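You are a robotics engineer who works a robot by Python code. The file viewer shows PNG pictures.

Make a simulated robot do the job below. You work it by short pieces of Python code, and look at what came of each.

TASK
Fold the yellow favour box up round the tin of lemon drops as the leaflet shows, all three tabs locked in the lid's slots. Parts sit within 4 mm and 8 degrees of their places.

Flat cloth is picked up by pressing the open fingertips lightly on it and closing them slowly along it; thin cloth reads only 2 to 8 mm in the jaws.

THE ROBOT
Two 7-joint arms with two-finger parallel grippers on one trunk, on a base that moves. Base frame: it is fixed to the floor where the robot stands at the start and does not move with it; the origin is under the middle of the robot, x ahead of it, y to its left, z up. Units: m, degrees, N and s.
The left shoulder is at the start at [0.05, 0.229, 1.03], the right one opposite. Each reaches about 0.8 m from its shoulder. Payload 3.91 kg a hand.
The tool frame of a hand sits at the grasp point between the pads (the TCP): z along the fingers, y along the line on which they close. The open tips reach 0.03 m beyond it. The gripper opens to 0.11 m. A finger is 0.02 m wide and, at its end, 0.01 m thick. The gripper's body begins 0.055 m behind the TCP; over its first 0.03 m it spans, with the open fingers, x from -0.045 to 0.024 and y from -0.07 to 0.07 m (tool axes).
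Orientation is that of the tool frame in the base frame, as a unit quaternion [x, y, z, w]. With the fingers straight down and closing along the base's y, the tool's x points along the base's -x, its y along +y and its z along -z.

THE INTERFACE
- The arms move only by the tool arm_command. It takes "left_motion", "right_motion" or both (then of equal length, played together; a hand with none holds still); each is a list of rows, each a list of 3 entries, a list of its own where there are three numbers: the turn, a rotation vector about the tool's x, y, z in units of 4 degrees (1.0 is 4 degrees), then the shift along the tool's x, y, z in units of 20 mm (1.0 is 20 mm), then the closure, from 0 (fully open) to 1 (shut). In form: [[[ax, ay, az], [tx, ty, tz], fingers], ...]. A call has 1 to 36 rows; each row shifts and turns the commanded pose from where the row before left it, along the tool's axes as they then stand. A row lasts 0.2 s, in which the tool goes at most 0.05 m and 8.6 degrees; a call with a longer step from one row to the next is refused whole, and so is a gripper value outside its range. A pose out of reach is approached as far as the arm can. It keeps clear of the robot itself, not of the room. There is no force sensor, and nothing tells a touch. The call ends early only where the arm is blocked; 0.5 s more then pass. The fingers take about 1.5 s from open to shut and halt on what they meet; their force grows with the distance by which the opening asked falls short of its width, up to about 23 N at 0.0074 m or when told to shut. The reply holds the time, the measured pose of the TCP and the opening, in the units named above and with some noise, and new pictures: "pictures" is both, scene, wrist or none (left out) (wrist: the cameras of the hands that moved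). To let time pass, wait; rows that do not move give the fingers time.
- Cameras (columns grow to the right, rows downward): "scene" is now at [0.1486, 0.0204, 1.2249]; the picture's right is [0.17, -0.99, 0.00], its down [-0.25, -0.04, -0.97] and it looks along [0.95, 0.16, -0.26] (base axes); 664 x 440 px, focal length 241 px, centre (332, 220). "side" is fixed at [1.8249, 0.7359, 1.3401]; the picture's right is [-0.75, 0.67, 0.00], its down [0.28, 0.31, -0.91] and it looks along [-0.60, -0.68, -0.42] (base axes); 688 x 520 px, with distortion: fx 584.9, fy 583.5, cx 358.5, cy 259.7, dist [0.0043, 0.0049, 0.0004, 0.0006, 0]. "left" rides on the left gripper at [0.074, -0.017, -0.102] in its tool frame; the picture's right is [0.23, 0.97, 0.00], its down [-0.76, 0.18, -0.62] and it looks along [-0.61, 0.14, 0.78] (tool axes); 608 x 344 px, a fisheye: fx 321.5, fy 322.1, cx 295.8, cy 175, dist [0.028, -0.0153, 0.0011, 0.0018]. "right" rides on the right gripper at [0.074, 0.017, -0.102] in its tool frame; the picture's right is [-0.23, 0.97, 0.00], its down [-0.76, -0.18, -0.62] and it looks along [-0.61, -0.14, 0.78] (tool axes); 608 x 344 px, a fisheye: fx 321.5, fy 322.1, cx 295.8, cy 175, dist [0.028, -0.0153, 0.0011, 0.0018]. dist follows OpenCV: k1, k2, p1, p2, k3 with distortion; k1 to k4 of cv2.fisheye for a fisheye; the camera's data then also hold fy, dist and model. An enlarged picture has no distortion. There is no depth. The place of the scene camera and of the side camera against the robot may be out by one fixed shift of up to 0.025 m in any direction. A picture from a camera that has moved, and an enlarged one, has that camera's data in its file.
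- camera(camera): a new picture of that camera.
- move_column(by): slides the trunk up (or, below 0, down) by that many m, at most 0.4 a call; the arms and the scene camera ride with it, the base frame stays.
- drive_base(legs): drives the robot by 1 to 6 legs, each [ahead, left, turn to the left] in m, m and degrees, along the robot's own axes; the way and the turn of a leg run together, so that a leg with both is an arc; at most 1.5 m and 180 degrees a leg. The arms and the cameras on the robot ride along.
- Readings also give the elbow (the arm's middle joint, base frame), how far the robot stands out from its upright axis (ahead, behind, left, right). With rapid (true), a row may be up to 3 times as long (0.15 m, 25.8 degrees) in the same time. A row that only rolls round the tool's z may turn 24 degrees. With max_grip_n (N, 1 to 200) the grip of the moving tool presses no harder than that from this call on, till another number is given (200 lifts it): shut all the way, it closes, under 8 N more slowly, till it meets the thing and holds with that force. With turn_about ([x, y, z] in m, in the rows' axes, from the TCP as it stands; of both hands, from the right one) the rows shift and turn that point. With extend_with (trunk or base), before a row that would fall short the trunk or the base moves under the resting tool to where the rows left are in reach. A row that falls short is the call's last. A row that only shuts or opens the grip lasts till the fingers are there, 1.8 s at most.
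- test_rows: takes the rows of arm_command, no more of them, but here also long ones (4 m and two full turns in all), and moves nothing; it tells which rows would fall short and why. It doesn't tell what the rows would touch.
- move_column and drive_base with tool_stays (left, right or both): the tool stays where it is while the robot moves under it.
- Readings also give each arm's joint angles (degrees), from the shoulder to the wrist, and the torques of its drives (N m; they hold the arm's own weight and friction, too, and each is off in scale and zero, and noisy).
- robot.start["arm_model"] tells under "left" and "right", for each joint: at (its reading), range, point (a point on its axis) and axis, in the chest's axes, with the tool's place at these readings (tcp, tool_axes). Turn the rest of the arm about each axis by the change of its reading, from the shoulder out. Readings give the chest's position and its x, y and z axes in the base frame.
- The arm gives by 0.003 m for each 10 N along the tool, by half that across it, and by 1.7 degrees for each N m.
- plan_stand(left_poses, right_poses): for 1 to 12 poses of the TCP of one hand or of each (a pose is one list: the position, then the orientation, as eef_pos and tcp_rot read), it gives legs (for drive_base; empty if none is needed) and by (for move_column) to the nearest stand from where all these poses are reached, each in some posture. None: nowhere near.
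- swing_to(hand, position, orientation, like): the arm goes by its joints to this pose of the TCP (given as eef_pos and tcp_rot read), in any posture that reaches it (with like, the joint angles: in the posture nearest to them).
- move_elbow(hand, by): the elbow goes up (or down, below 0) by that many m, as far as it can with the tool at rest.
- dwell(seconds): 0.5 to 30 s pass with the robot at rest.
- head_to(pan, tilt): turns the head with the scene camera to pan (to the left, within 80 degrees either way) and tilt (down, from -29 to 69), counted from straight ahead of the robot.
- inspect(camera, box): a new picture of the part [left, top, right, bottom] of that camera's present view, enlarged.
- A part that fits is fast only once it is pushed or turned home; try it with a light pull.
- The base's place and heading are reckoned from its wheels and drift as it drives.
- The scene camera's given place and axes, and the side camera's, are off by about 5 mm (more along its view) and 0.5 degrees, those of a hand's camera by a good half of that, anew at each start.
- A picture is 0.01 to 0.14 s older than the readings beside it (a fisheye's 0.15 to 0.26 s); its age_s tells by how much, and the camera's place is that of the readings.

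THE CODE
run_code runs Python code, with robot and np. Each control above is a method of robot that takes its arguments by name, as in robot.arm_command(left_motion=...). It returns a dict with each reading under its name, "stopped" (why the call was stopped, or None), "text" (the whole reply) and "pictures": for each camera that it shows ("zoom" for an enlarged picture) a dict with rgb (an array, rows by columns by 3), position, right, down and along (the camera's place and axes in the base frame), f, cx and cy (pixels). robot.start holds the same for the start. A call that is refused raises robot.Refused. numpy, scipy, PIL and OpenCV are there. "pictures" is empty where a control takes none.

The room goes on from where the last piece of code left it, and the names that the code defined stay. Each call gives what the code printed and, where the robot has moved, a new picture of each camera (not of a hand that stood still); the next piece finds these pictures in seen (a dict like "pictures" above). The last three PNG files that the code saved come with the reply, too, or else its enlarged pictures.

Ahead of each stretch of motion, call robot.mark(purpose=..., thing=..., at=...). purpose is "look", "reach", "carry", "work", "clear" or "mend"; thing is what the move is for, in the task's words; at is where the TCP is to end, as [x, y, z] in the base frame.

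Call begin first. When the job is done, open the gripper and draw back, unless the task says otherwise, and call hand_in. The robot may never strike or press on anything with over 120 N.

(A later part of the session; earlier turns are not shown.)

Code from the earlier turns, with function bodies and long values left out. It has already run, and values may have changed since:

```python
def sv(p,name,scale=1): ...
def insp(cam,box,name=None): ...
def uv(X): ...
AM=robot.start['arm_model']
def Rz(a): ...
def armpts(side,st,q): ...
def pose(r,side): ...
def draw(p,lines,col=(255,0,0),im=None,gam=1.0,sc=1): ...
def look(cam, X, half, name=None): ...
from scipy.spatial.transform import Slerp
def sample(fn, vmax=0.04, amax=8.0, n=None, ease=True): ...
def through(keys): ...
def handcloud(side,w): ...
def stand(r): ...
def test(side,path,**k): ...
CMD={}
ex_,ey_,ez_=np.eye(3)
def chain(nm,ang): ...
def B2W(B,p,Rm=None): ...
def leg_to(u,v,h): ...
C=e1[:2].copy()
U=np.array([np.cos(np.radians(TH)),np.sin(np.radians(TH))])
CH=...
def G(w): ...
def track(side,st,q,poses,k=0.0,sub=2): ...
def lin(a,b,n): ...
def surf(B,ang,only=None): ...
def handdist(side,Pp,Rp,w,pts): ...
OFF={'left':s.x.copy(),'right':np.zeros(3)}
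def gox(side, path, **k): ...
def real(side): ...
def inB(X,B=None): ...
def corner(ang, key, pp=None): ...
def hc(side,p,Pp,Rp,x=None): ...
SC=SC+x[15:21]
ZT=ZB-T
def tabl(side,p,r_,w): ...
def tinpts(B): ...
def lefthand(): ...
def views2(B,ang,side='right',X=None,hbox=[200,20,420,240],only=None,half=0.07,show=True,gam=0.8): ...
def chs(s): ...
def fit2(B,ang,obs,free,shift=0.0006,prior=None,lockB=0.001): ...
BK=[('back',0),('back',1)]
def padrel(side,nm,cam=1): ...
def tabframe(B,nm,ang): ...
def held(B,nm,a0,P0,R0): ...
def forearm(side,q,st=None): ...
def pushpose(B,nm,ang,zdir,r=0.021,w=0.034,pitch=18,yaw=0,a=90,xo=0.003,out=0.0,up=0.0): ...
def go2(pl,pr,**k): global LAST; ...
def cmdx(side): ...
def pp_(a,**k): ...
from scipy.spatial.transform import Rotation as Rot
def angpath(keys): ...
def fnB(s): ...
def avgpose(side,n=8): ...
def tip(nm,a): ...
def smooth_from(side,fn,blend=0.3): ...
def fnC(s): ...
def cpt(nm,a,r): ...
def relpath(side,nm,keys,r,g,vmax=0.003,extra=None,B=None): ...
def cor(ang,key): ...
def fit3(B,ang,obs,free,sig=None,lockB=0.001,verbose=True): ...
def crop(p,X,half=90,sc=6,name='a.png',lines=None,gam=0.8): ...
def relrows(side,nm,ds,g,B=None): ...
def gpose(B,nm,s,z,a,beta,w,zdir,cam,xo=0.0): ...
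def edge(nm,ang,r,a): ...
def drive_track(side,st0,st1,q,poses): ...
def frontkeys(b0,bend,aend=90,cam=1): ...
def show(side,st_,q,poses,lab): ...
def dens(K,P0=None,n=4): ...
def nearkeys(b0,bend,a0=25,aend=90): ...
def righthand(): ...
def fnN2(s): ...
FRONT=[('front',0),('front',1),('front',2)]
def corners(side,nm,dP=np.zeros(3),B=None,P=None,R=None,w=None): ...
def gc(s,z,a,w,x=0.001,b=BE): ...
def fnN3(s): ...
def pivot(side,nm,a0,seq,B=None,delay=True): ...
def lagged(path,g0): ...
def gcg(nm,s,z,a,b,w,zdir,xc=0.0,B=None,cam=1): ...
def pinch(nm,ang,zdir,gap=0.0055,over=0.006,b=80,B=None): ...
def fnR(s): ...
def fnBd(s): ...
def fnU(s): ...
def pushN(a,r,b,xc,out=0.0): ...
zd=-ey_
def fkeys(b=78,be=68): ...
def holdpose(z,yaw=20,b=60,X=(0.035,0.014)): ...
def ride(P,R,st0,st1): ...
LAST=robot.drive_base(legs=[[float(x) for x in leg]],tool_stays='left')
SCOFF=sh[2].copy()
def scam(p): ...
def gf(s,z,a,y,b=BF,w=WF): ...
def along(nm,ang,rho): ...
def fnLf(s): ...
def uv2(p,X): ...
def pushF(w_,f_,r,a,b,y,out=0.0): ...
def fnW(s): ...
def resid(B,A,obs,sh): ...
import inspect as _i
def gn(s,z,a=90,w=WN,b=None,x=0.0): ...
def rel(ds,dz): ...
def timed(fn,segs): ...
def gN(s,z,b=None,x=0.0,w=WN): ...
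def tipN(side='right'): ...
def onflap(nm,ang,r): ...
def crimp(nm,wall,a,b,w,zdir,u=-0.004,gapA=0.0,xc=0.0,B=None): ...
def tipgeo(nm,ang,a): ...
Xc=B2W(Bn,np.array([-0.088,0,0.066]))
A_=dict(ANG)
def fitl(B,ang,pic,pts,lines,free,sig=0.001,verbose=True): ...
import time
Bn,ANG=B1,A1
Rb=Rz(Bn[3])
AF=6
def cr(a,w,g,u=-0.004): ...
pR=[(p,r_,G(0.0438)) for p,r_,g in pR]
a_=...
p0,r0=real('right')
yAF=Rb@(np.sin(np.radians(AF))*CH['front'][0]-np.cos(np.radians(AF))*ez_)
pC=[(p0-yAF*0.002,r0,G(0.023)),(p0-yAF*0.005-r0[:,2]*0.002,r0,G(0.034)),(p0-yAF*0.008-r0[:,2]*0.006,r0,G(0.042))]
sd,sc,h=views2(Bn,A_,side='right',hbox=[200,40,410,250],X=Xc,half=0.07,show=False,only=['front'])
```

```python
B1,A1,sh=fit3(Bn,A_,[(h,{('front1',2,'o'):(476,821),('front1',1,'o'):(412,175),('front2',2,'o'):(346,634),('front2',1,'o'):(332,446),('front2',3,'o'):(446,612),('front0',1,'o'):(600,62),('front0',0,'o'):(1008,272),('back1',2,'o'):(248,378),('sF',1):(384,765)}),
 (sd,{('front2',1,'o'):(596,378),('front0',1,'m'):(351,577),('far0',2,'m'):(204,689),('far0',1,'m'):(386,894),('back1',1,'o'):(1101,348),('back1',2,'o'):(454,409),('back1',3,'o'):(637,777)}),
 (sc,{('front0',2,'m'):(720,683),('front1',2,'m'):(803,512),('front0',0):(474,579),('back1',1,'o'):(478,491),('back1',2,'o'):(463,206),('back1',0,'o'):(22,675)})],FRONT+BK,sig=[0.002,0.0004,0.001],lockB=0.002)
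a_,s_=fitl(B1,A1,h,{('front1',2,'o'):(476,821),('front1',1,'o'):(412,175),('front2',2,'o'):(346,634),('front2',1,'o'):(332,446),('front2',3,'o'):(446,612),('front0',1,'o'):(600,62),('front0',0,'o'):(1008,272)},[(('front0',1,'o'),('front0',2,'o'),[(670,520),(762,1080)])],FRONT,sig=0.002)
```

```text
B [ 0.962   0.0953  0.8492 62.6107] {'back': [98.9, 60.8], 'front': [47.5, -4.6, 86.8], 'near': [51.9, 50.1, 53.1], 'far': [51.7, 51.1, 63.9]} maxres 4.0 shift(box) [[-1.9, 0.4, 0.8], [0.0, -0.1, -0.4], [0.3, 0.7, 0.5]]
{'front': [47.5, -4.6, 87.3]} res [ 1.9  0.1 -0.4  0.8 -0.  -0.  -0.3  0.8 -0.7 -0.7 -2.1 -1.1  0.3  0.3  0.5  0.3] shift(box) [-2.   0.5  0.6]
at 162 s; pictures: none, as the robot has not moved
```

```python
Bn,ANG=B1,A1; Rb=Rz(Bn[3]); ANG['front']=[47.5,-4.6,87]
PSI=42
def lidR(wall,lid,back=0.0,dn=0.0,B=None,r=0.0734,y=0.024,psi=None):
    B=Bn if B is None else B; ps=np.radians(PSI if psi is None else psi)
    pts,ds=chain('back',[wall,lid]); d=ds[1]; n=np.array([d[2],0,-d[0]])
    zt=-d*np.cos(ps)-ey_*np.sin(ps); xt=d*np.sin(ps)-ey_*np.cos(ps)
    R_=np.column_stack([xt,np.cross(zt,xt),zt])
    return B2W(B,pts[1]+r*d+y*ey_+n*dn-zt*(0.03+back),R_)
print((Rb.T@lidR(90,90)[1]).round(2),(Rb.T@real('right')[1]).round(2), chain('back',[90,90])[0])
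def Lp_(nm,s,z,a,b,w=0.03): return gcg(nm,s,z,a,b,w,-ex_,0.0)
def Lseq(bf,bn,af=66,an=55):
    K=[Lp_('far',0.085,0.115,af+10,bf),Lp_('far',0.108,0.085,af,bf),crimp('far',52,af,bf,0.04,-ex_),crimp('far',72,af,bf,0.005,-ex_),Lp_('far',*onflap('far',[72,30,90],0.018),80,bf),Lp_('far',0.042,0.069,90,bf),
       Lp_('near',0.05,0.115,85,(bf+bn)/2),Lp_('near',0.115,0.090,an,bn),crimp('near',52,an,bn,0.04,-ex_),crimp('near',62,an,bn,0.005,-ex_),Lp_('near',*onflap('near',[65,30,90],0.018),72,bn),Lp_('near',0.042,0.069,90,bn)]
    return K
def Rseq(bF=55):
    return [lidR(60,61,back=0.04),lidR(60,61),lidR(80,72),lidR(90,90),lidR(90,90,back=0.05),gcg('front',0.118,0.075,60,bF,0.03,zd,-0.03),gcg('front',*onflap('front',[60,5,87],0.018),70,bF,0.03,zd,0),gcg('front',0.027,0.069,90,bF,0.03,zd,0)]
st=stand(LAST); qL=np.array(LAST['left_joint angles']); qR=np.array(LAST['right_joint angles']); PL,RL=real('left'); PR,RR=real('right')
def evalseq(side,st1,q0,P0,R0,K):
    q=drive_track(side,st,st1,q0,[(p_,r_) for p_,r_ in lin((P0,R0),K[0],8)])
    tr=track(side,st1,q,dens(K,n=3)); Q=np.array([t[0] for t in tr]); rg=np.array(AM[side]['range'])
    m=np.minimum(Q-rg[:,0],rg[:,1]-Q).min(0); e=max(t[1] for t in tr)
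    return Q,m,e,np.abs(Q[:,5]).min(),min(forearm(side,q_,st1) for q_ in Q[::2])
import itertools
for u_,v_,h_,z_ in itertools.product([-0.47,-0.42],[0.22,0.32],[-20,-5],[st[3],st[3]+0.1]):
    st1=(u_,v_,h_,z_)
    QL,mL,eL,sL,fL=evalseq('left',st1,qL,PL,RL,Lseq(45,45)); QR,mR,eR,sR,fR=evalseq('right',st1,qR,PR,RR,Rseq())
    print(np.round(st1,2).tolist(),'L',mL.round().astype(int).tolist(),round(eL*1000),round(sL),fL,'| R',mR.round().astype(int).tolist(),round(eR*1000),round(sR),fR)
```

```text
[[-0.67 -0.    0.74]
 [-0.74  0.   -0.67]
 [ 0.   -1.   -0.  ]] [[-0.86 -0.11  0.5 ]
 [-0.51  0.   -0.86]
 [ 0.09 -0.99 -0.06]] [array([ 0.0454,  0.    , -0.0006]), array([0.0454, 0.    , 0.0651]), array([-0.0436,  0.    ,  0.0651])]
[-0.47, 0.22, -20.0, 1.04] L [12, 59, 0, 0, 56, 31, 109] 30 35 160.0 | R [63, 12, 48, 24, 102, 38, 88] 0 18 102.0
[-0.47, 0.22, -20.0, 1.14] L [33, 60, 0, 0, 11, 38, 100] 27 22 160.0 | R [75, 11, 44, 29, 118, 37, 89] 0 6 102.0
[-0.47, 0.22, -5.0, 1.04] L [14, 26, 0, 6, 104, 11, 95] 76 1 160.0 | R [67, 29, 52, 11, 107, 24, 90] 0 25 102.0
[-0.47, 0.22, -5.0, 1.14] L [0, 0, 0, 0, 19, 0, 0] 1185 10 -39.0 | R [80, 28, 50, 17, 124, 24, 90] 0 11 102.0
[-0.47, 0.32, -20.0, 1.04] L [0, 40, 0, 0, 112, 35, 62] 145 0 160.0 | R [60, 29, 44, 23, 97, 43, 87] 0 3 102.0
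[-0.47, 0.32, -20.0, 1.14] L [25, 48, 0, 0, 122, 42, 55] 137 1 160.0 | R [72, 29, 43, 26, 116, 41, 88] 0 5 102.0
[-0.47, 0.32, -5.0, 1.04] L [17, 18, 0, 8, 127, 20, 109] 22 3 157.0 | R [65, 48, 54, 10, 102, 27, 85] 0 7 102.0
[-0.47, 0.32, -5.0, 1.14] L [0, 0, 0, 0, 15, 0, 0] 1198 8 -42.0 | R [78, 48, 51, 13, 122, 28, 85] 0 1 102.0
[-0.42, 0.22, -20.0, 1.04] L [7, 46, 0, 0, 53, 40, 112] 111 43 151.0 | R [64, 13, 50, 14, 105, 30, 93] 0 23 102.0
[-0.42, 0.22, -20.0, 1.14] L [31, 47, 0, 0, 3, 48, 103] 119 28 155.0 | R [78, 13, 45, 19, 122, 28, 92] 0 9 102.0
[-0.42, 0.22, -5.0, 1.04] L [2, 44, 0, 0, 110, 31, 77] 112 3 160.0 | R [68, 28, 54, 2, 108, 15, 95] 0 31 102.0
[-0.42, 0.22, -5.0, 1.14] L [28, 44, 0, 0, 120, 38, 49] 123 0 160.0 | R [83, 28, 52, 7, 120, 15, 92] 0 16 102.0
[-0.42, 0.32, -20.0, 1.04] L [0, 35, 0, 0, 117, 46, 54] 121 1 160.0 | R [61, 32, 47, 12, 101, 35, 91] 0 7 102.0
[-0.42, 0.32, -20.0, 1.14] L [23, 44, 0, 0, 127, 54, 58] 118 2 160.0 | R [75, 31, 44, 15, 121, 32, 90] 0 1 102.0
[-0.42, 0.32, -5.0, 1.04] L [10, 30, 0, 5, 129, 33, 113] 12 1 160.0 | R [66, 48, 60, 0, 103, 16, 86] 5 9 102.0
[-0.42, 0.32, -5.0, 1.14] L [32, 27, 0, 6, 133, 40, 87] 17 0 160.0 | R [63, 48, 54, 3, 125, 18, 83] 0 0 102.0
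at 162 s; pictures: none, as the robot has not moved
```

```python
st1=(-0.44,0.28,-10,st[3])
K=Lseq(45,45)
def wristd(side,st1,P,R):
    ap=armpts(side,st1,np.zeros(7)+10); w=uv(P-R[:,2]*0.19); return round(float(np.linalg.norm(np.array(w)-np.array(ap[0]))),3)
print([wristd('left',st1,*k) for k in K])
q=drive_track('left',st,st1,qL,lin((PL,RL),K[0],8))
for i,k in enumerate(K):
    tr=track('left',st1,q,lin(K[max(i-1,0)],k,4)); q=tr[-1][0]; print(i,q.round().astype(int).tolist(),round(tr[-1][1]*1000,1))
print(qL); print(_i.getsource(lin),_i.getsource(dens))
```

```text
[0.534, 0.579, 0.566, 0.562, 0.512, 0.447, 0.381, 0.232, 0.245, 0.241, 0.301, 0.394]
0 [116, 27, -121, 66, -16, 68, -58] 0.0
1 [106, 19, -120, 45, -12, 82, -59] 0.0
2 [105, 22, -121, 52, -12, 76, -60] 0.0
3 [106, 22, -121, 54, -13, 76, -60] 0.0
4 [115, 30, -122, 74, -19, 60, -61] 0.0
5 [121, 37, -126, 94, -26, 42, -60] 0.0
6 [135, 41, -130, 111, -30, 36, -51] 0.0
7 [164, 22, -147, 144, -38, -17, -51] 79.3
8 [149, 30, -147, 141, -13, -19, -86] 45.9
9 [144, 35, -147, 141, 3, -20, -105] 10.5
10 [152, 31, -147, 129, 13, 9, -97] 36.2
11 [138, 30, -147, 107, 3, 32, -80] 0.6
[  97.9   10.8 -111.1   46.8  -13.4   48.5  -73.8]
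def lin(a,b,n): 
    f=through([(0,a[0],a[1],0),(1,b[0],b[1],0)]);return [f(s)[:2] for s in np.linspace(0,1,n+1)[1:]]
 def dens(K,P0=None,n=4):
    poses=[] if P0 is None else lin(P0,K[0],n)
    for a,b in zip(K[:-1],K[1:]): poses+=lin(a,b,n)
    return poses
at 162 s; pictures: none, as the robot has not moved
```

```python
def Lseq(bf,bn,af=66,an=66,bp=48):
    K=[Lp_('far',0.075,0.112,af+10,bf),Lp_('far',0.112,0.075,af,bf),crimp('far',52,af,bf,0.044,-ex_),crimp('far',62,af,bf,0.004,-ex_),Lp_('far',*onflap('far',[66,6,90],0.018),70,bf),Lp_('far',0.058,0.085,90,bf),Lp_('far',0.042,0.069,90,bf),
       Lp_('near',0.05,0.112,85,(bf+bn)/2),Lp_('near',0.112,0.085,an,bn),crimp('near',52,an,bn,0.044,-ex_),crimp('near',66,an,bn,0.004,-ex_),Lp_('near',*onflap('near',[68,6,90],0.018),72,bn),Lp_('near',0.058,0.085,90,bp),Lp_('near',0.042,0.069,90,bp)]
    return K
for u_,v_,h_,z_ in itertools.product([-0.49,-0.46,-0.43],[0.16,0.24,0.32],[-15,-3],[st[3]]):
    st1=(u_,v_,h_,z_)
    QL,mL,eL,sL,fL=evalseq('left',st1,qL,PL,RL,Lseq(55,66)); QR,mR,eR,sR,fR=evalseq('right',st1,qR,PR,RR,Rseq())
    print(np.round(st1,2).tolist(),'L',mL.round().astype(int).tolist(),round(eL*1000),round(sL),fL,'| R',mR.round().astype(int).tolist(),round(eR*1000),round(sR),fR)
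```

```text
[-0.49, 0.16, -15.0, 1.04] L [44, 54, 21, 19, 125, 21, 74] 0 37 114.0 | R [65, 6, 49, 28, 104, 36, 86] 0 24 102.0
[-0.49, 0.16, -3.0, 1.04] L [0, 0, 0, 0, 20, 0, 0] 1209 12 -200.0 | R [68, 20, 52, 18, 108, 25, 89] 0 31 102.0
[-0.49, 0.24, -15.0, 1.04] L [43, 51, 19, 16, 126, 28, 80] 0 21 114.0 | R [63, 20, 47, 23, 102, 37, 87] 0 16 102.0
[-0.49, 0.24, -3.0, 1.04] L [0, 0, 0, 0, 17, 0, 0] 1207 11 -183.0 | R [66, 34, 52, 13, 106, 26, 88] 0 20 102.0
[-0.49, 0.32, -15.0, 1.04] L [44, 39, 18, 18, 127, 30, 92] 0 7 114.0 | R [61, 34, 45, 23, 98, 41, 85] 0 4 102.0
[-0.49, 0.32, -3.0, 1.04] L [52, 19, 25, 9, 135, 26, 84] 35 12 114.0 | R [65, 50, 54, 12, 102, 28, 83] 0 6 102.0
[-0.46, 0.16, -15.0, 1.04] L [41, 49, 17, 12, 121, 30, 80] 0 37 114.0 | R [66, 7, 50, 22, 106, 31, 89] 0 28 102.0
[-0.46, 0.16, -3.0, 1.04] L [48, 37, 25, 16, 135, 14, 69] 0 33 114.0 | R [69, 20, 53, 12, 110, 21, 92] 0 35 102.0
[-0.46, 0.24, -15.0, 1.04] L [39, 59, 16, 9, 119, 37, 85] 0 18 114.0 | R [64, 21, 49, 17, 104, 32, 90] 0 19 102.0
[-0.46, 0.24, -3.0, 1.04] L [48, 28, 23, 13, 134, 19, 79] 0 19 114.0 | R [67, 35, 53, 7, 107, 21, 90] 0 23 102.0
[-0.46, 0.32, -15.0, 1.04] L [40, 48, 14, 11, 122, 42, 98] 0 1 114.0 | R [62, 36, 47, 16, 100, 37, 88] 0 6 102.0
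[-0.46, 0.32, -3.0, 1.04] L [0, 0, 0, 0, 17, 0, 0] 1185 10 -119.0 | R [65, 50, 57, 6, 103, 22, 84] 0 7 102.0
[-0.43, 0.16, -15.0, 1.04] L [39, 42, 14, 6, 116, 36, 87] 0 39 114.0 | R [67, 7, 52, 16, 108, 26, 92] 0 32 102.0
[-0.43, 0.16, -3.0, 1.04] L [45, 49, 23, 15, 132, 28, 71] 0 31 114.0 | R [70, 19, 54, 6, 110, 16, 95] 0 40 102.0
[-0.43, 0.24, -15.0, 1.04] L [35, 64, 12, 3, 109, 44, 93] 0 16 114.0 | R [65, 22, 50, 11, 105, 27, 93] 0 22 102.0
[-0.43, 0.24, -3.0, 1.04] L [45, 41, 22, 13, 131, 34, 82] 0 15 114.0 | R [68, 34, 55, 1, 107, 15, 93] 0 27 102.0
[-0.43, 0.32, -15.0, 1.04] L [36, 54, 6, 5, 119, 49, 103] 0 1 114.0 | R [63, 37, 49, 10, 101, 31, 90] 0 7 102.0
[-0.43, 0.32, -3.0, 1.04] L [45, 30, 23, 16, 130, 37, 92] 0 1 114.0 | R [66, 50, 61, 0, 103, 15, 84] 1 9 102.0
at 162 s; pictures: none, as the robot has not moved
```

```python
dO=np.array(sh[0])*0.7
p0,r0=real('right'); WG=0.028
Pg,Rg=lidR(*ANG['back']); Pg=Pg-dO
Pp_,_=lidR(*ANG['back'],back=0.045); Pp_=Pp_-dO
sl=Slerp([0,1],Rot.from_matrix([r0,Rg]))
keys=[(0,p0,r0,G(0.0416)),(0.33,p0+Rb@np.array([-0.012,0.045,0.010]),sl(0.25).as_matrix(),G(0.0416)),(0.68,Pp_,Rg,G(WG)),(1,Pg,Rg,G(WG))]
pA=sample(through(keys),vmax=0.018,amax=7)
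pA=[(p,r_,G(0.0416) if i<len(pA)*0.45 else G(WG)) for i,(p,r_,g) in enumerate(pA)]
pts=surf(Bn,ANG,['front','near']); ptl=surf(Bn,ANG,['back']); lh=lefthand()
for p,r_,g in pA: print(inB(p)[0],handdist('right',p+dO,r_,0.11*(1-g),pts),min(handdist('right',p+dO,r_,0.11*(1-g),ptl).values()),tabl('right',p,r_,0.11*(1-g)))
Pc,Rc=lidR(90,90); print('closed',handdist('right',Pc,Rc,0.0013,pts),tabl('right',Pc,Rc,0.0013), ((handcloud('right',0.0013)@Rc.T+Pc)[:,:2]-C).dot(U)[(handcloud('right',0.0013)@Rc.T+Pc)[:,2]<ZT+0.03].max())
Q=show('right',stand(LAST),LAST['right_joint angles'],[(p,r_) for p,r_,g in pA]+lin((Pg,Rg),(Pc,Rc),4),'lid')
test('right',[(p-OFF['right'],r_,g) for p,r_,g in pA]+[(p-OFF['right'],r_,1) for p,r_ in lin((Pg,Rg),(Pc,Rc),4)])
```

```text
[-115.6   33.1   60.1] {'body': 47.3, 'cam': 118.8, 'f+': 12.1, 'f-': 3.8} 41.3 27.9
[-121.9   48.9   61.7] {'body': 65.0, 'cam': 131.6, 'f+': 15.9, 'f-': 13.5} 46.6 29.2
[-125.5   65.    66. ] {'body': 81.8, 'cam': 142.9, 'f+': 15.7, 'f-': 18.7} 48.9 35.3
[-118.3   72.2   76.7] {'body': 86.9, 'cam': 140.9, 'f+': 5.7, 'f-': 30.5} 39.7 45.4
[-107.4   74.2   89.8] {'body': 85.4, 'cam': 134.5, 'f+': 3.3, 'f-': 46.0} 29.9 107.8
[-95.5  75.2 102.1] {'body': 82.4, 'cam': 127.3, 'f+': 19.1, 'f-': 55.8} 21.7 99
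[-81.4  72.6 108.5] {'body': 74.3, 'cam': 115.9, 'f+': 27.6, 'f-': 56.7} 14.9 81.9
[-68.   62.3 106.6] {'body': 57.6, 'cam': 99.6, 'f+': 27.6, 'f-': 53.0} 9.4 80.0
[-57.5  50.  101.1] {'body': 40.6, 'cam': 83.3, 'f+': 25.7, 'f-': 53.3} 11.0 69.8
[-53.2  43.8  96.9] {'body': 32.4, 'cam': 75.6, 'f+': 23.1, 'f-': 53.2} 13.4 65.7
closed {'body': 15.2, 'cam': 59.2, 'f+': 3.2, 'f-': 17.1} 29.4 0.003186733226344661
lid margin [85, 72, 58, 26, 131, 87, 124] min|j6| 9.0 maxstep 11.0 fore 102.0 end [47, 49, -56, 103, 5, -9, -32]
every row is in reach
at 162 s; pictures: scene, side
```

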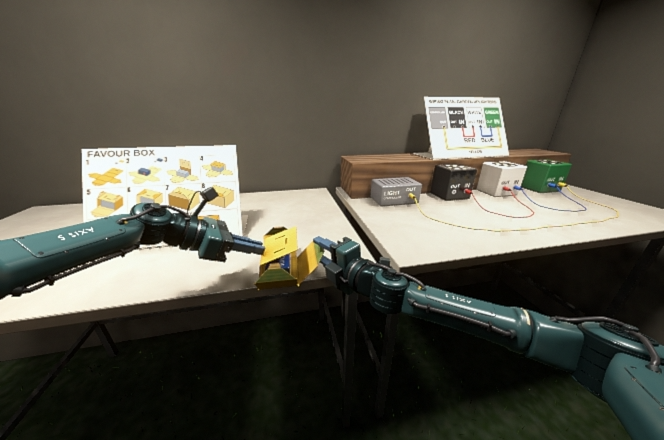

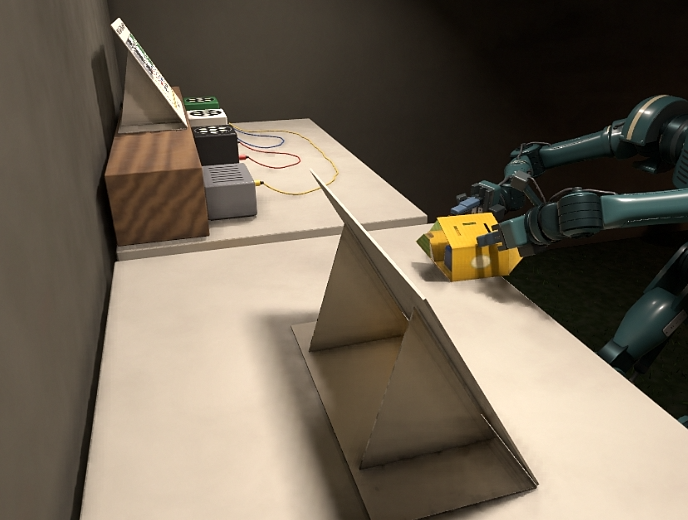

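```python
keys=[(0,p0,r0,G(0.0416)),(0.33,p0+Rb@np.array([-0.010,0.050,0.008]),sl(0.25).as_matrix(),G(0.0416)),(0.52,B2W(Bn,np.array([-0.106,0.086,0.096])),sl(0.65).as_matrix(),G(0.0416)),(0.72,Pp_,Rg,G(WG)),(1,Pg,Rg,G(WG))]
pA=sample(through(keys),vmax=0.019,amax=7)
pA=[(p,r_,G(0.0416) if i<len(pA)*0.3 else G(WG)) for i,(p,r_,g) in enumerate(pA)]
print([(min(handdist('right',p+dO,r_,0.11*(1-g),pts).values()),min(handdist('right',p+dO,r_,0.11*(1-g),ptl).values())) for p,r_,g in pA])
Q=show('right',st,qR,[(p,r_) for p,r_,g in pA],'lid'); qg=Q[-1]
st1=(-0.485,0.21,-13,st[3])
for lab,pz in (('raised',(Pg,Rg)),('mid',lidR(92,75)),('closed',(Pc,Rc))):
    q=track('right',st,qg,lin((Pg,Rg),pz,4))[-1][0]; print(lab,q.round())
    for f in (0.25,0.5,0.75,1):
        s_=tuple(np.array(st)+(np.array(st1)-np.array(st))*f); q=track('right',s_,q,[pz])[0][0]; print('   ',q.round())
    print('  ->closed',track('right',st1,q,lin(pz,(Pc,Rc),4))[-1][0].round())
print(leg_to(*st1[:3])); print([ (k,v) for k,v in LAST.items() if 'stands' in k or 'ahead' in k])
```

```text
[(3.7, 41.3), (13.0, 46.2), (15.7, 47.5), (7.5, 39.9), (13.8, 33.7), (22.3, 26.6), (28.0, 17.3), (26.3, 10.2), (25.2, 11.4), (23.1, 13.4)]
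lid margin [86, 78, 59, 24, 130, 87, 122] min|j6| 21.0 maxstep 14.0 fore 128.0 end [82, 55, -88, 107, 32, -21, -49]
raised [ 82.  55. -88. 107.  32. -21. -49.]
    [ 80.  48. -86. 109.  29. -25. -47.]
    [ 79.  40. -85. 110.  27. -28. -46.]
    [ 79.  33. -85. 112.  25. -32. -45.]
    [ 78.  26. -85. 113.  23. -35. -44.]
  ->closed [ 52.  24. -71. 109.   1. -21. -35.]
mid [ 70.  54. -77. 106.  22. -17. -41.]
    [ 70.  47. -77. 108.  20. -21. -41.]
    [ 69.  40. -78. 109.  18. -25. -41.]
    [ 69.  33. -78. 111.  17. -28. -41.]
    [ 68.  26. -80. 112.  15. -31. -42.]
  ->closed [ 51.  24. -70. 109.   2. -21. -36.]
closed [ 47.  49. -56. 103.   7.  -9. -33.]
    [ 49.  42. -60. 105.   6. -13. -35.]
    [ 50.  36. -63. 106.   5. -16. -36.]
    [ 51.  30. -66. 108.   4. -19. -37.]
    [ 51.  24. -69. 109.   3. -21. -38.]
  ->closed [ 51.  24. -69. 109.   3. -21. -38.]
[0.1256919894780961, -0.042828011867601025, -20.95]
[('stands out', [0.693, 0.295, 0.341, 0.544])]
at 162 s; pictures: none, as the robot has not moved
```

```python
robot.mark(purpose='mend',thing='lid of the favour box (hold it while the side tabs are re-seated)',at=[float(x) for x in Pg-OFF['right']])
gox('right',pA+[(Pg,Rg,1.0)],max_grip_n=8)
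sd,sc,h=views2(Bn,ANG,side='right',hbox=[170,20,430,280],X=B2W(Bn,np.array([-0.02,0,0.06])),half=0.11,show=True)
```

```text
right rows 11 stopped None t 166.7 P [0.9009 0.0646 0.949 ] err mm [-0.4 -1.   1.5] deg [ 0.   0.  -0.3] w 0.0015 q [82.9, 54.6, -88.1, 105.7, 33.6, -20.0, -50.1]
at 167 s; pictures: scene, right, side, a.png, b.png, c.png
```

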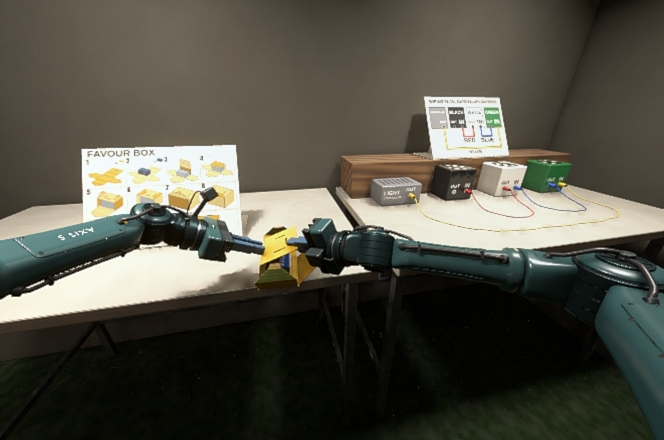

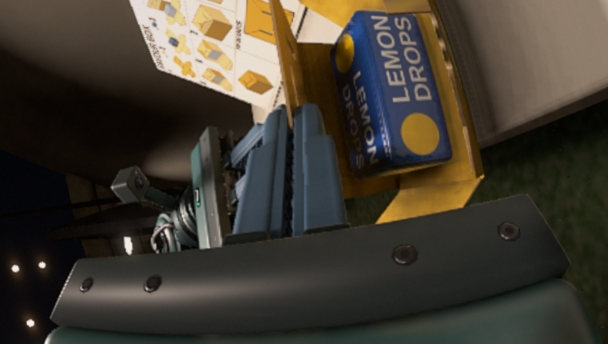

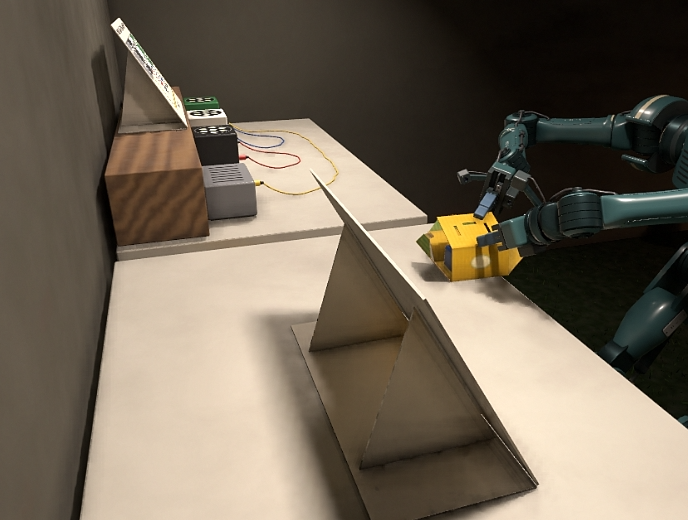

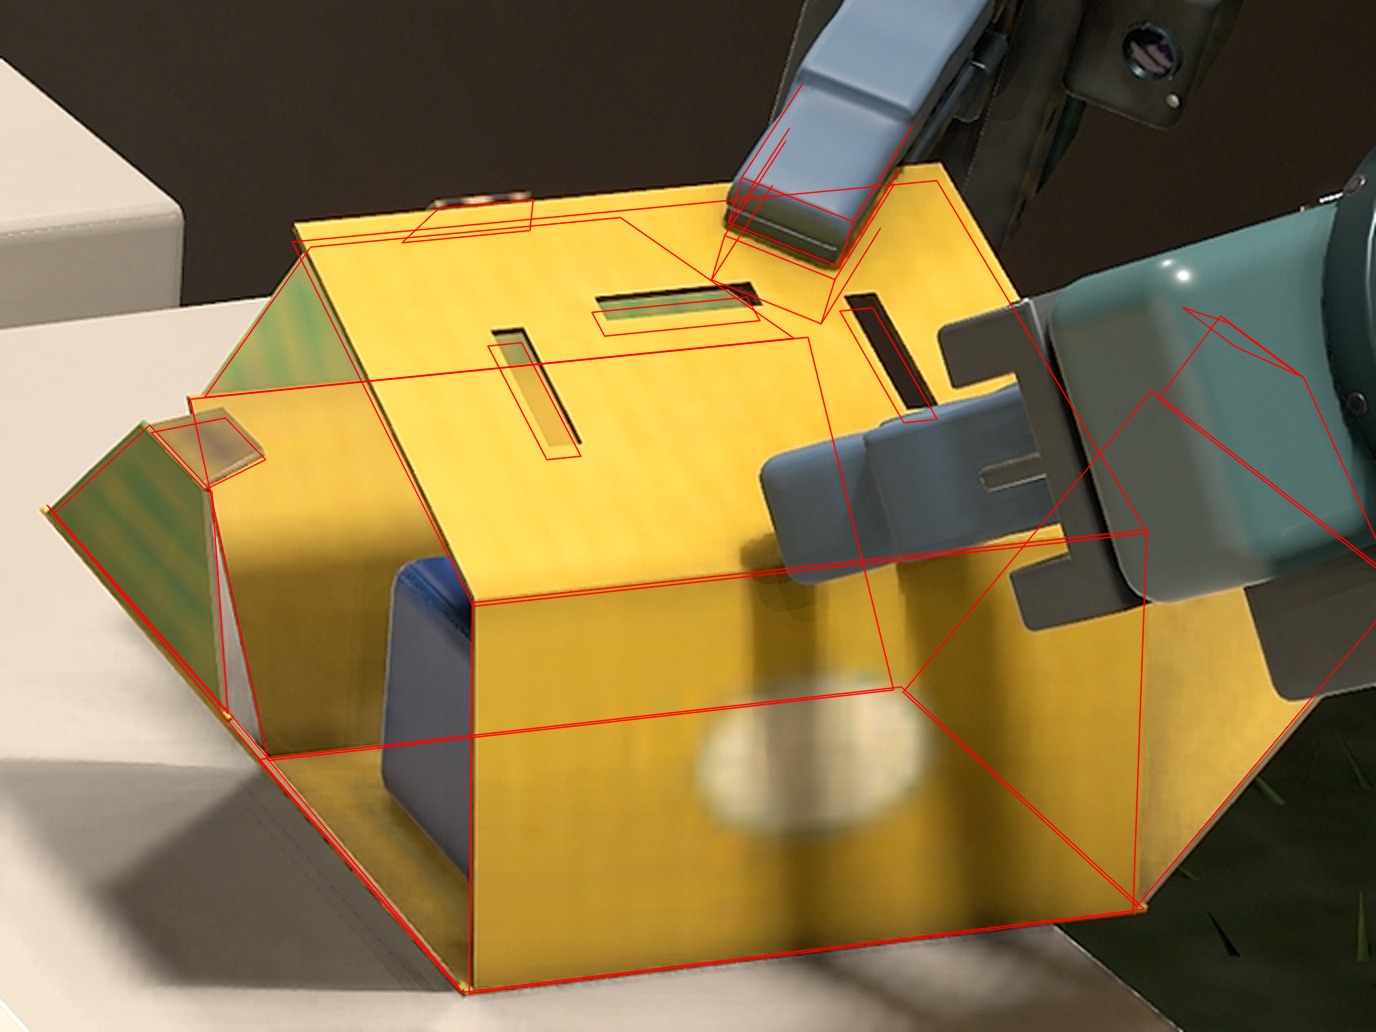

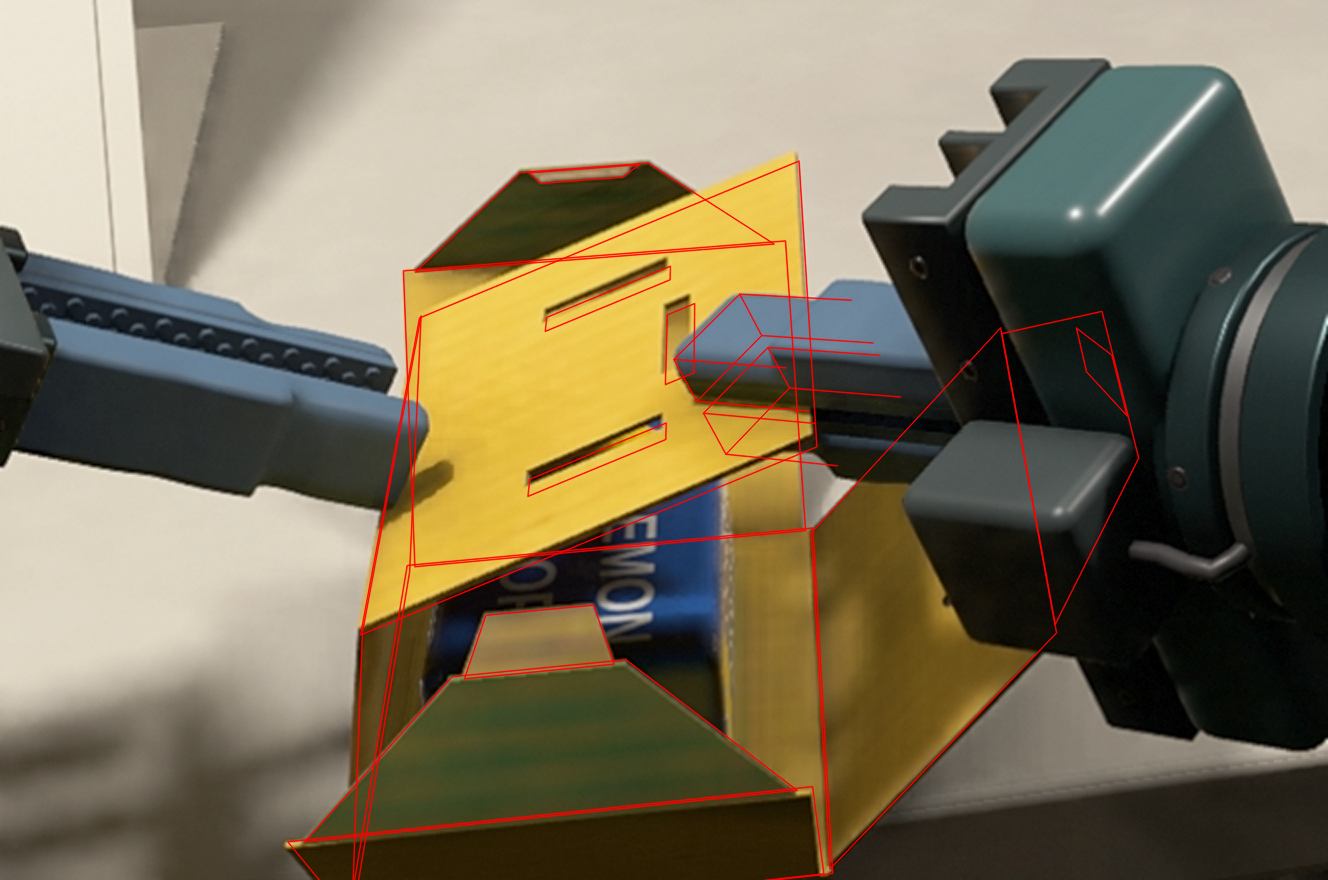

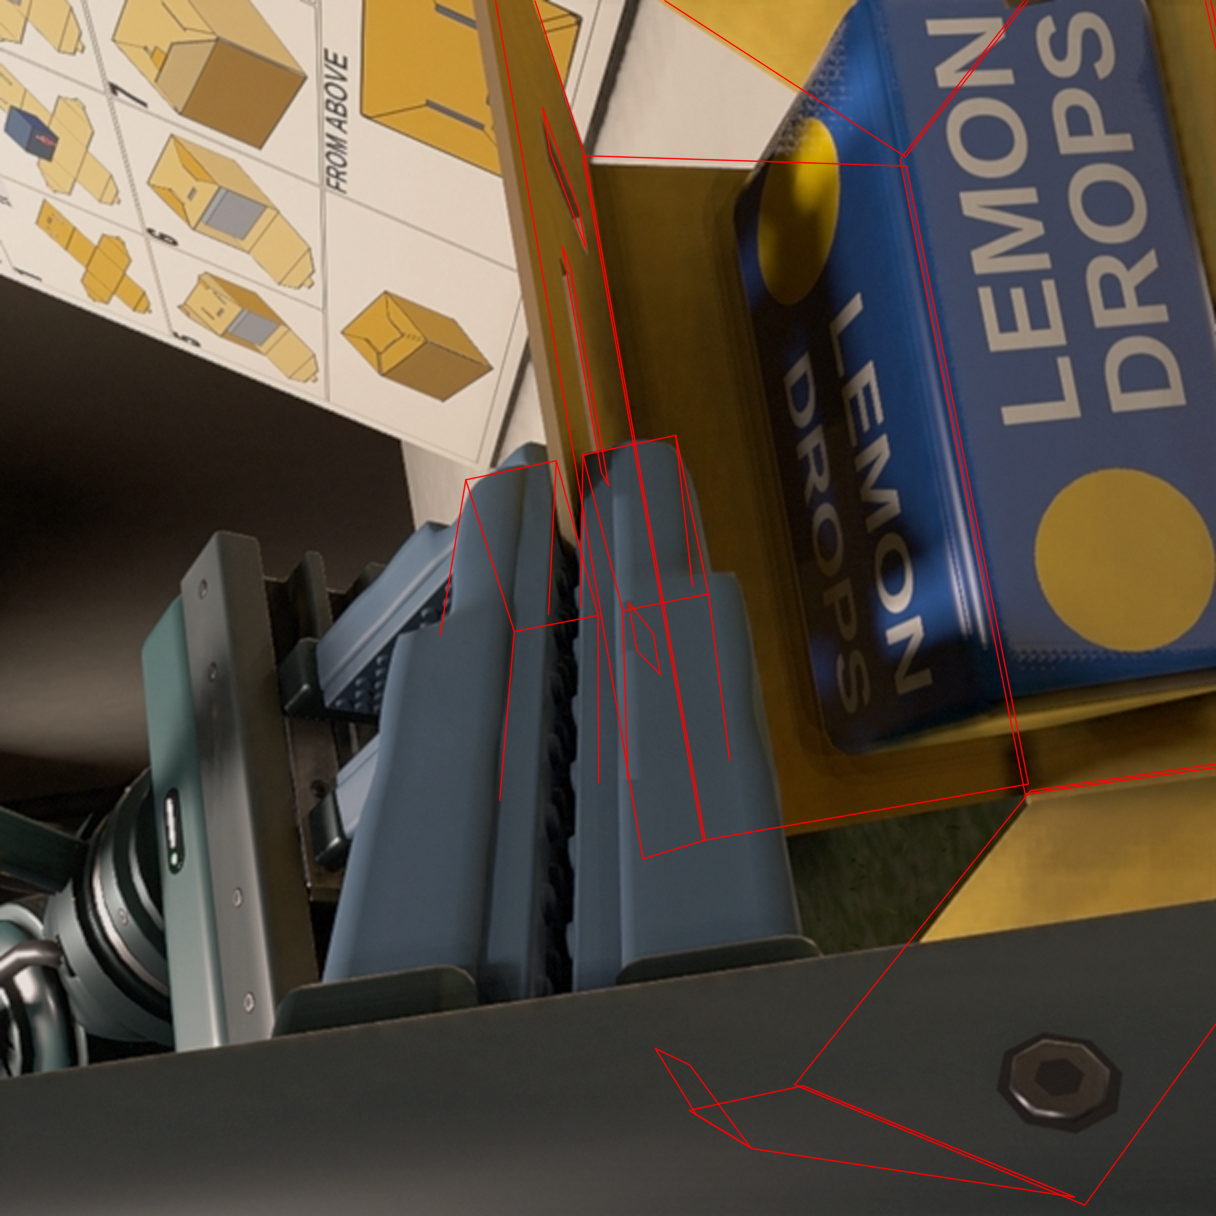

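```python
PL,RL=real('left')
pl=[(PL+Rb@np.array([0.004,0,0.005]),RL,G(0.0134)),(PL+Rb@np.array([0.010,0,0.018]),RL,G(0.028)),(PL+Rb@np.array([0.013,-0.003,0.032]),RL,G(0.044))]
robot.mark(purpose='clear',thing='back wall of the favour box',at=[float(x) for x in pl[-1][0]-OFF['left']])
gox('left',pl)
before={s_:pose(LAST,s_) for s_ in ('left','right')}
robot.mark(purpose='reach',thing='far side flap of the favour box',at=[float(x) for x in before['left'][0]])
LAST=robot.drive_base(legs=[leg_to(*st1[:3])],tool_stays='both')
print(LAST['stopped'],LAST['t'],stand(LAST)); print(LAST['text'][:300])
for s_ in before:
    p,r_=pose(LAST,s_); print(s_,((p-before[s_][0])*1000).round(1),Rot.from_matrix(r_@before[s_][1].T).as_rotvec(degrees=True).round(1),LAST[s_+'_joint angles'],LAST[s_+'_grip_width']); CMD[s_]=(p,r_)
sd,sc,h=views2(Bn,ANG,side='right',hbox=[200,0,480,280],X=B2W(Bn,np.array([-0.02,0,0.05])),half=0.12,show=True)
```

```text
left rows 3 stopped None t 167.9 P [0.9851 0.162  0.9699] err mm [ 1.1  0.6 -0.1] deg [0.1 0.1 0.1] w 0.0443 q [100.5, 11.3, -110.6, 45.1, -13.8, 52.1, -71.7]
None 171.5 (np.float64(-0.48485920528684623), np.float64(0.21283967999229705), -12.350000000000001, np.float64(1.0385))
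t: 171.5
left_eef_pos: [0.9847, 0.1685, 0.97]
left_tcp_rot: [-0.582, 0.64, -0.338, -0.37]
left_grip_width: 0.0443
left_joint angles: [135.4, 70.0, -138.8, 111.4, -33.1, 30.5, -54.2]
left_joint torques: [8.11, -7.0, 6.47, -1.63, 0.22, -0.49, -0.18]
left_elbow: [0.8839, 0.6052, 1.1123]
right_eef_pos: 
left [-0.4  6.5  0.1] [-0.2 -0.3  0.7] [135.4, 70.0, -138.8, 111.4, -33.1, 30.5, -54.2] 0.0443
right [0.7 5.7 0.9] [ 0.1 -0.   0.5] [78.5, 26.5, -85.3, 112.3, 23.4, -34.4, -43.9] 0.0008
at 171 s; pictures: scene, right, left, side, a.png, b.png, c.png
```

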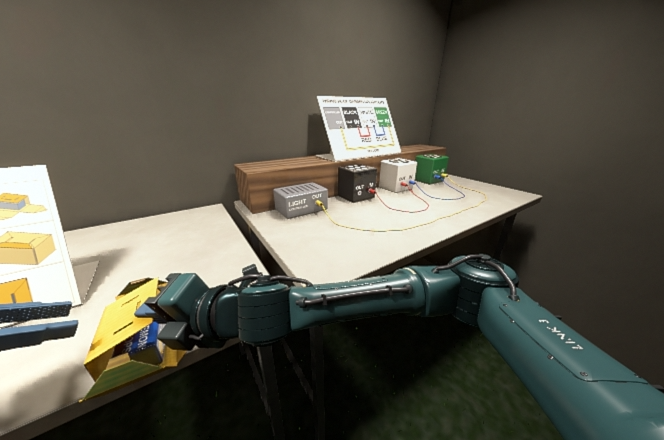

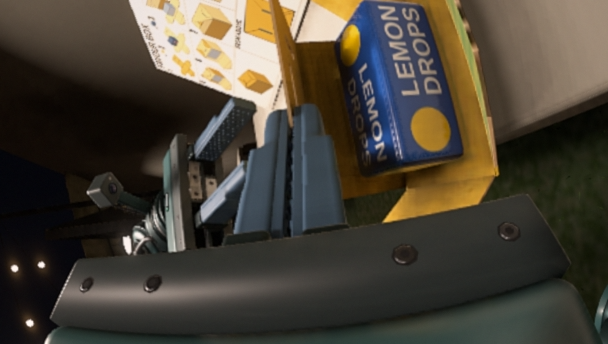

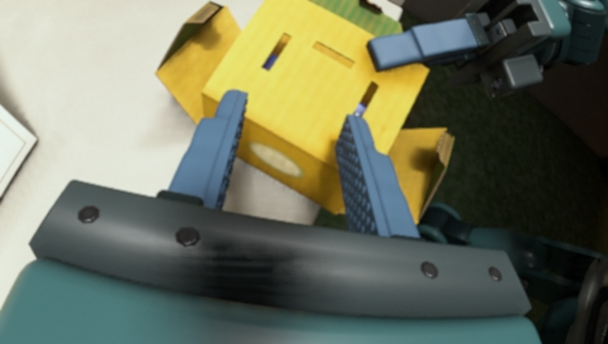

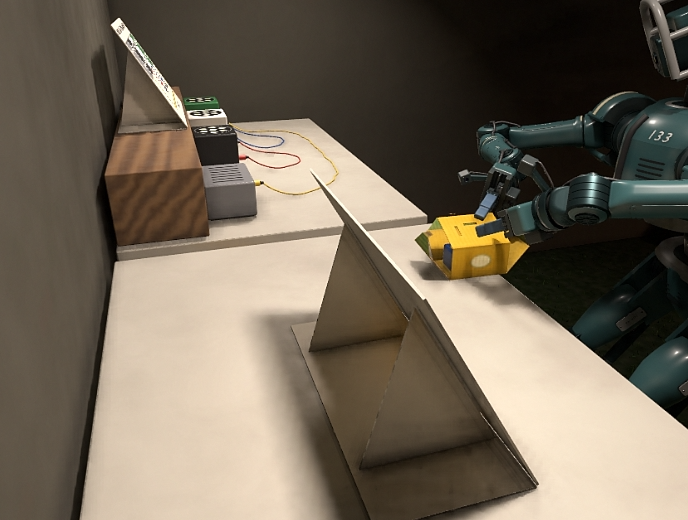

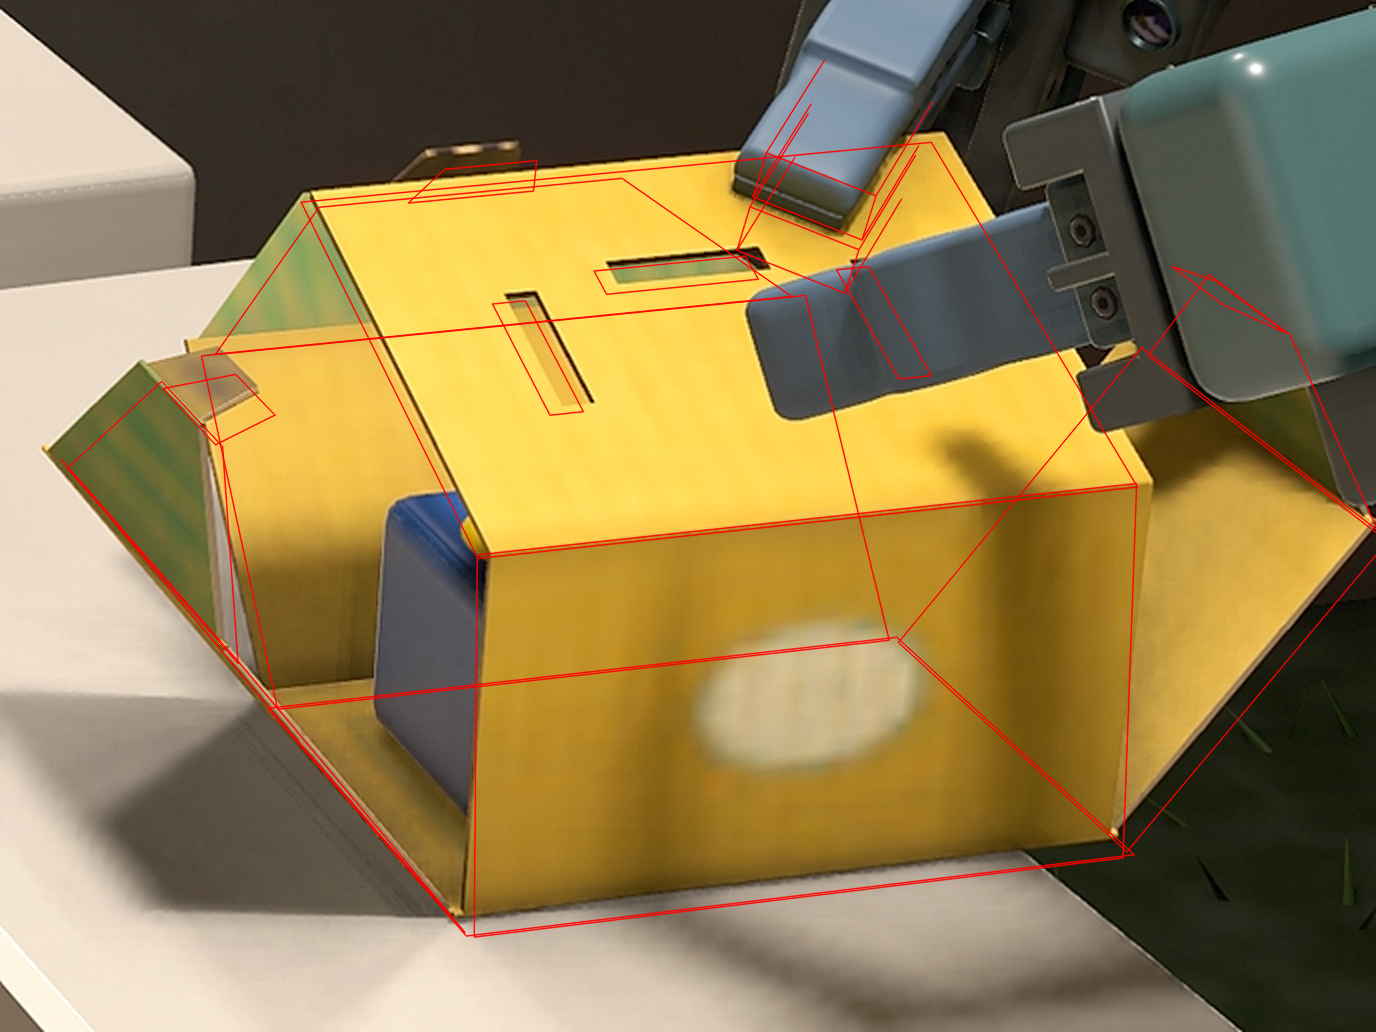

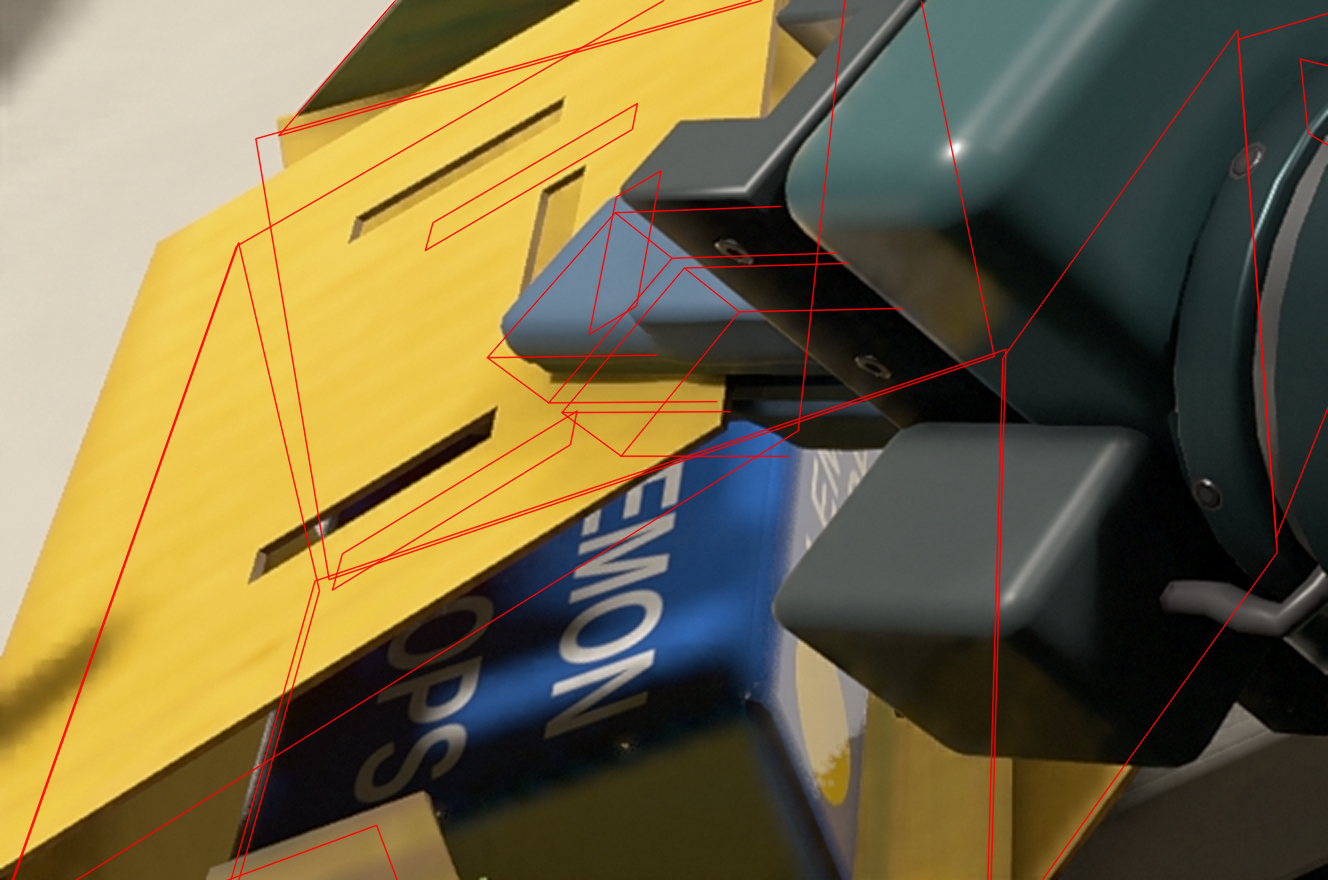

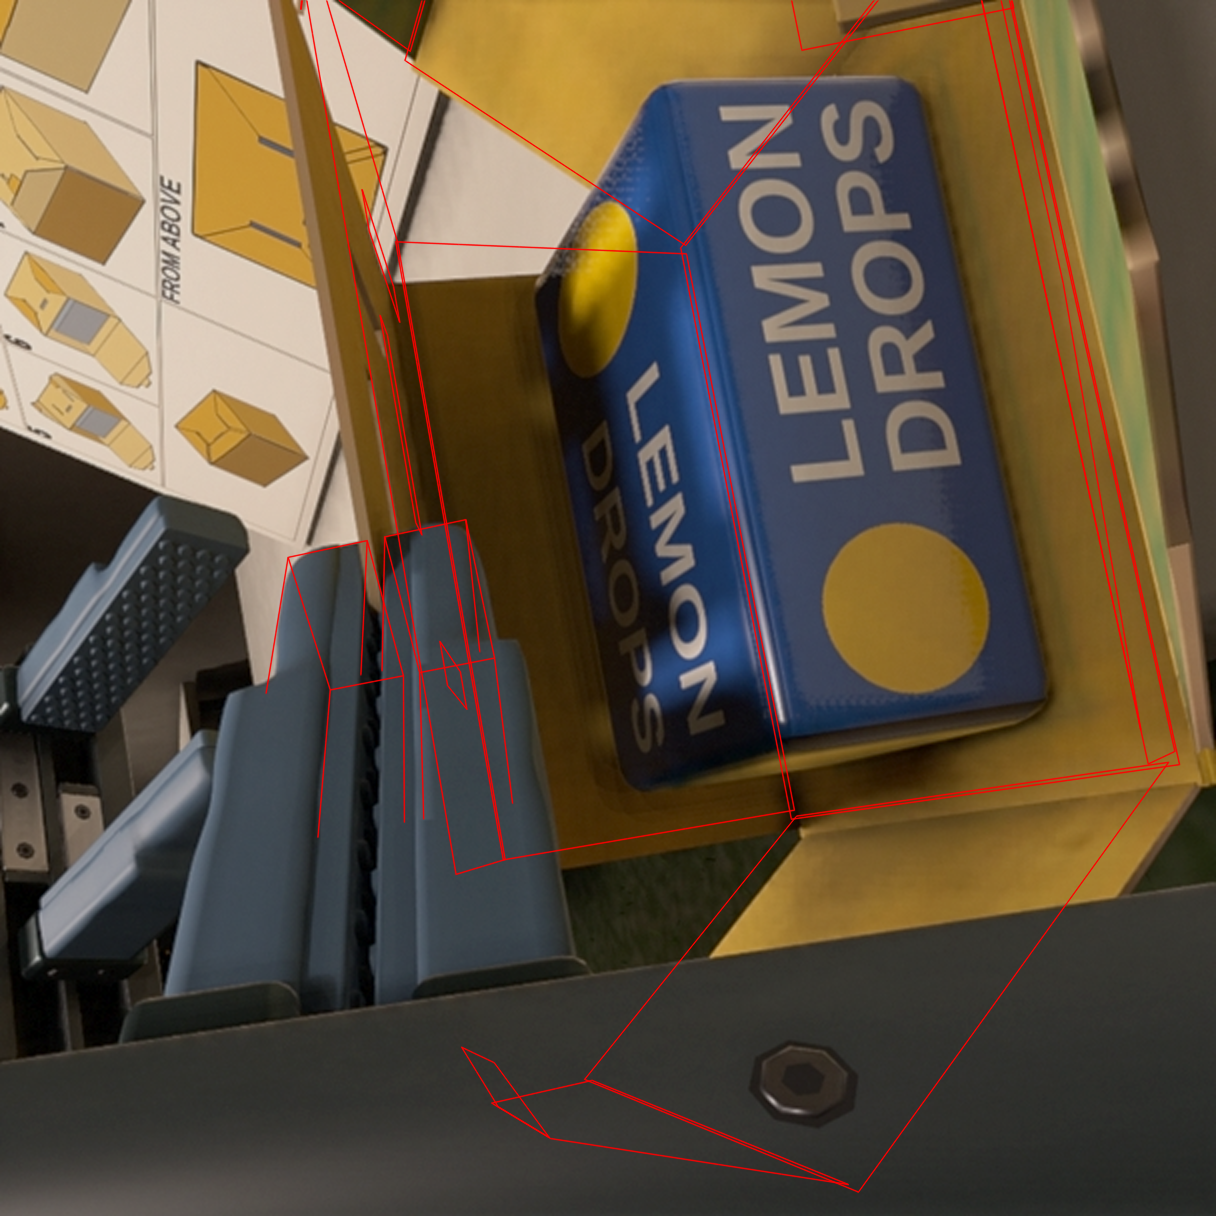

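```python
robot.mark(purpose='look',thing='favour box',at=[float(x) for x in pose(LAST,'left')[0]])
LAST=robot.head_to(pan=15,tilt=33); print(LAST['t'],stand(LAST))
sc=scam(look('scene',B2W(Bn,np.array([-0.01,0,0.04]))-SC[:3],0.13))
hl=hc('left',insp('left',[140,0,480,240]),*real('left'))
sv(draw(sc,[],sc=2,gam=0.8),'a.png'); sv(draw(hl,[],sc=2,gam=0.8),'b.png')
print(SCOFF)
```

```text
172.9 (np.float64(-0.48458567667377317), np.float64(0.21296289564808107), -12.350000000000001, np.float64(1.0385))
[ 0.0011  0.0022 -0.0006]
at 173 s; pictures: scene, side, a.png, b.png
```

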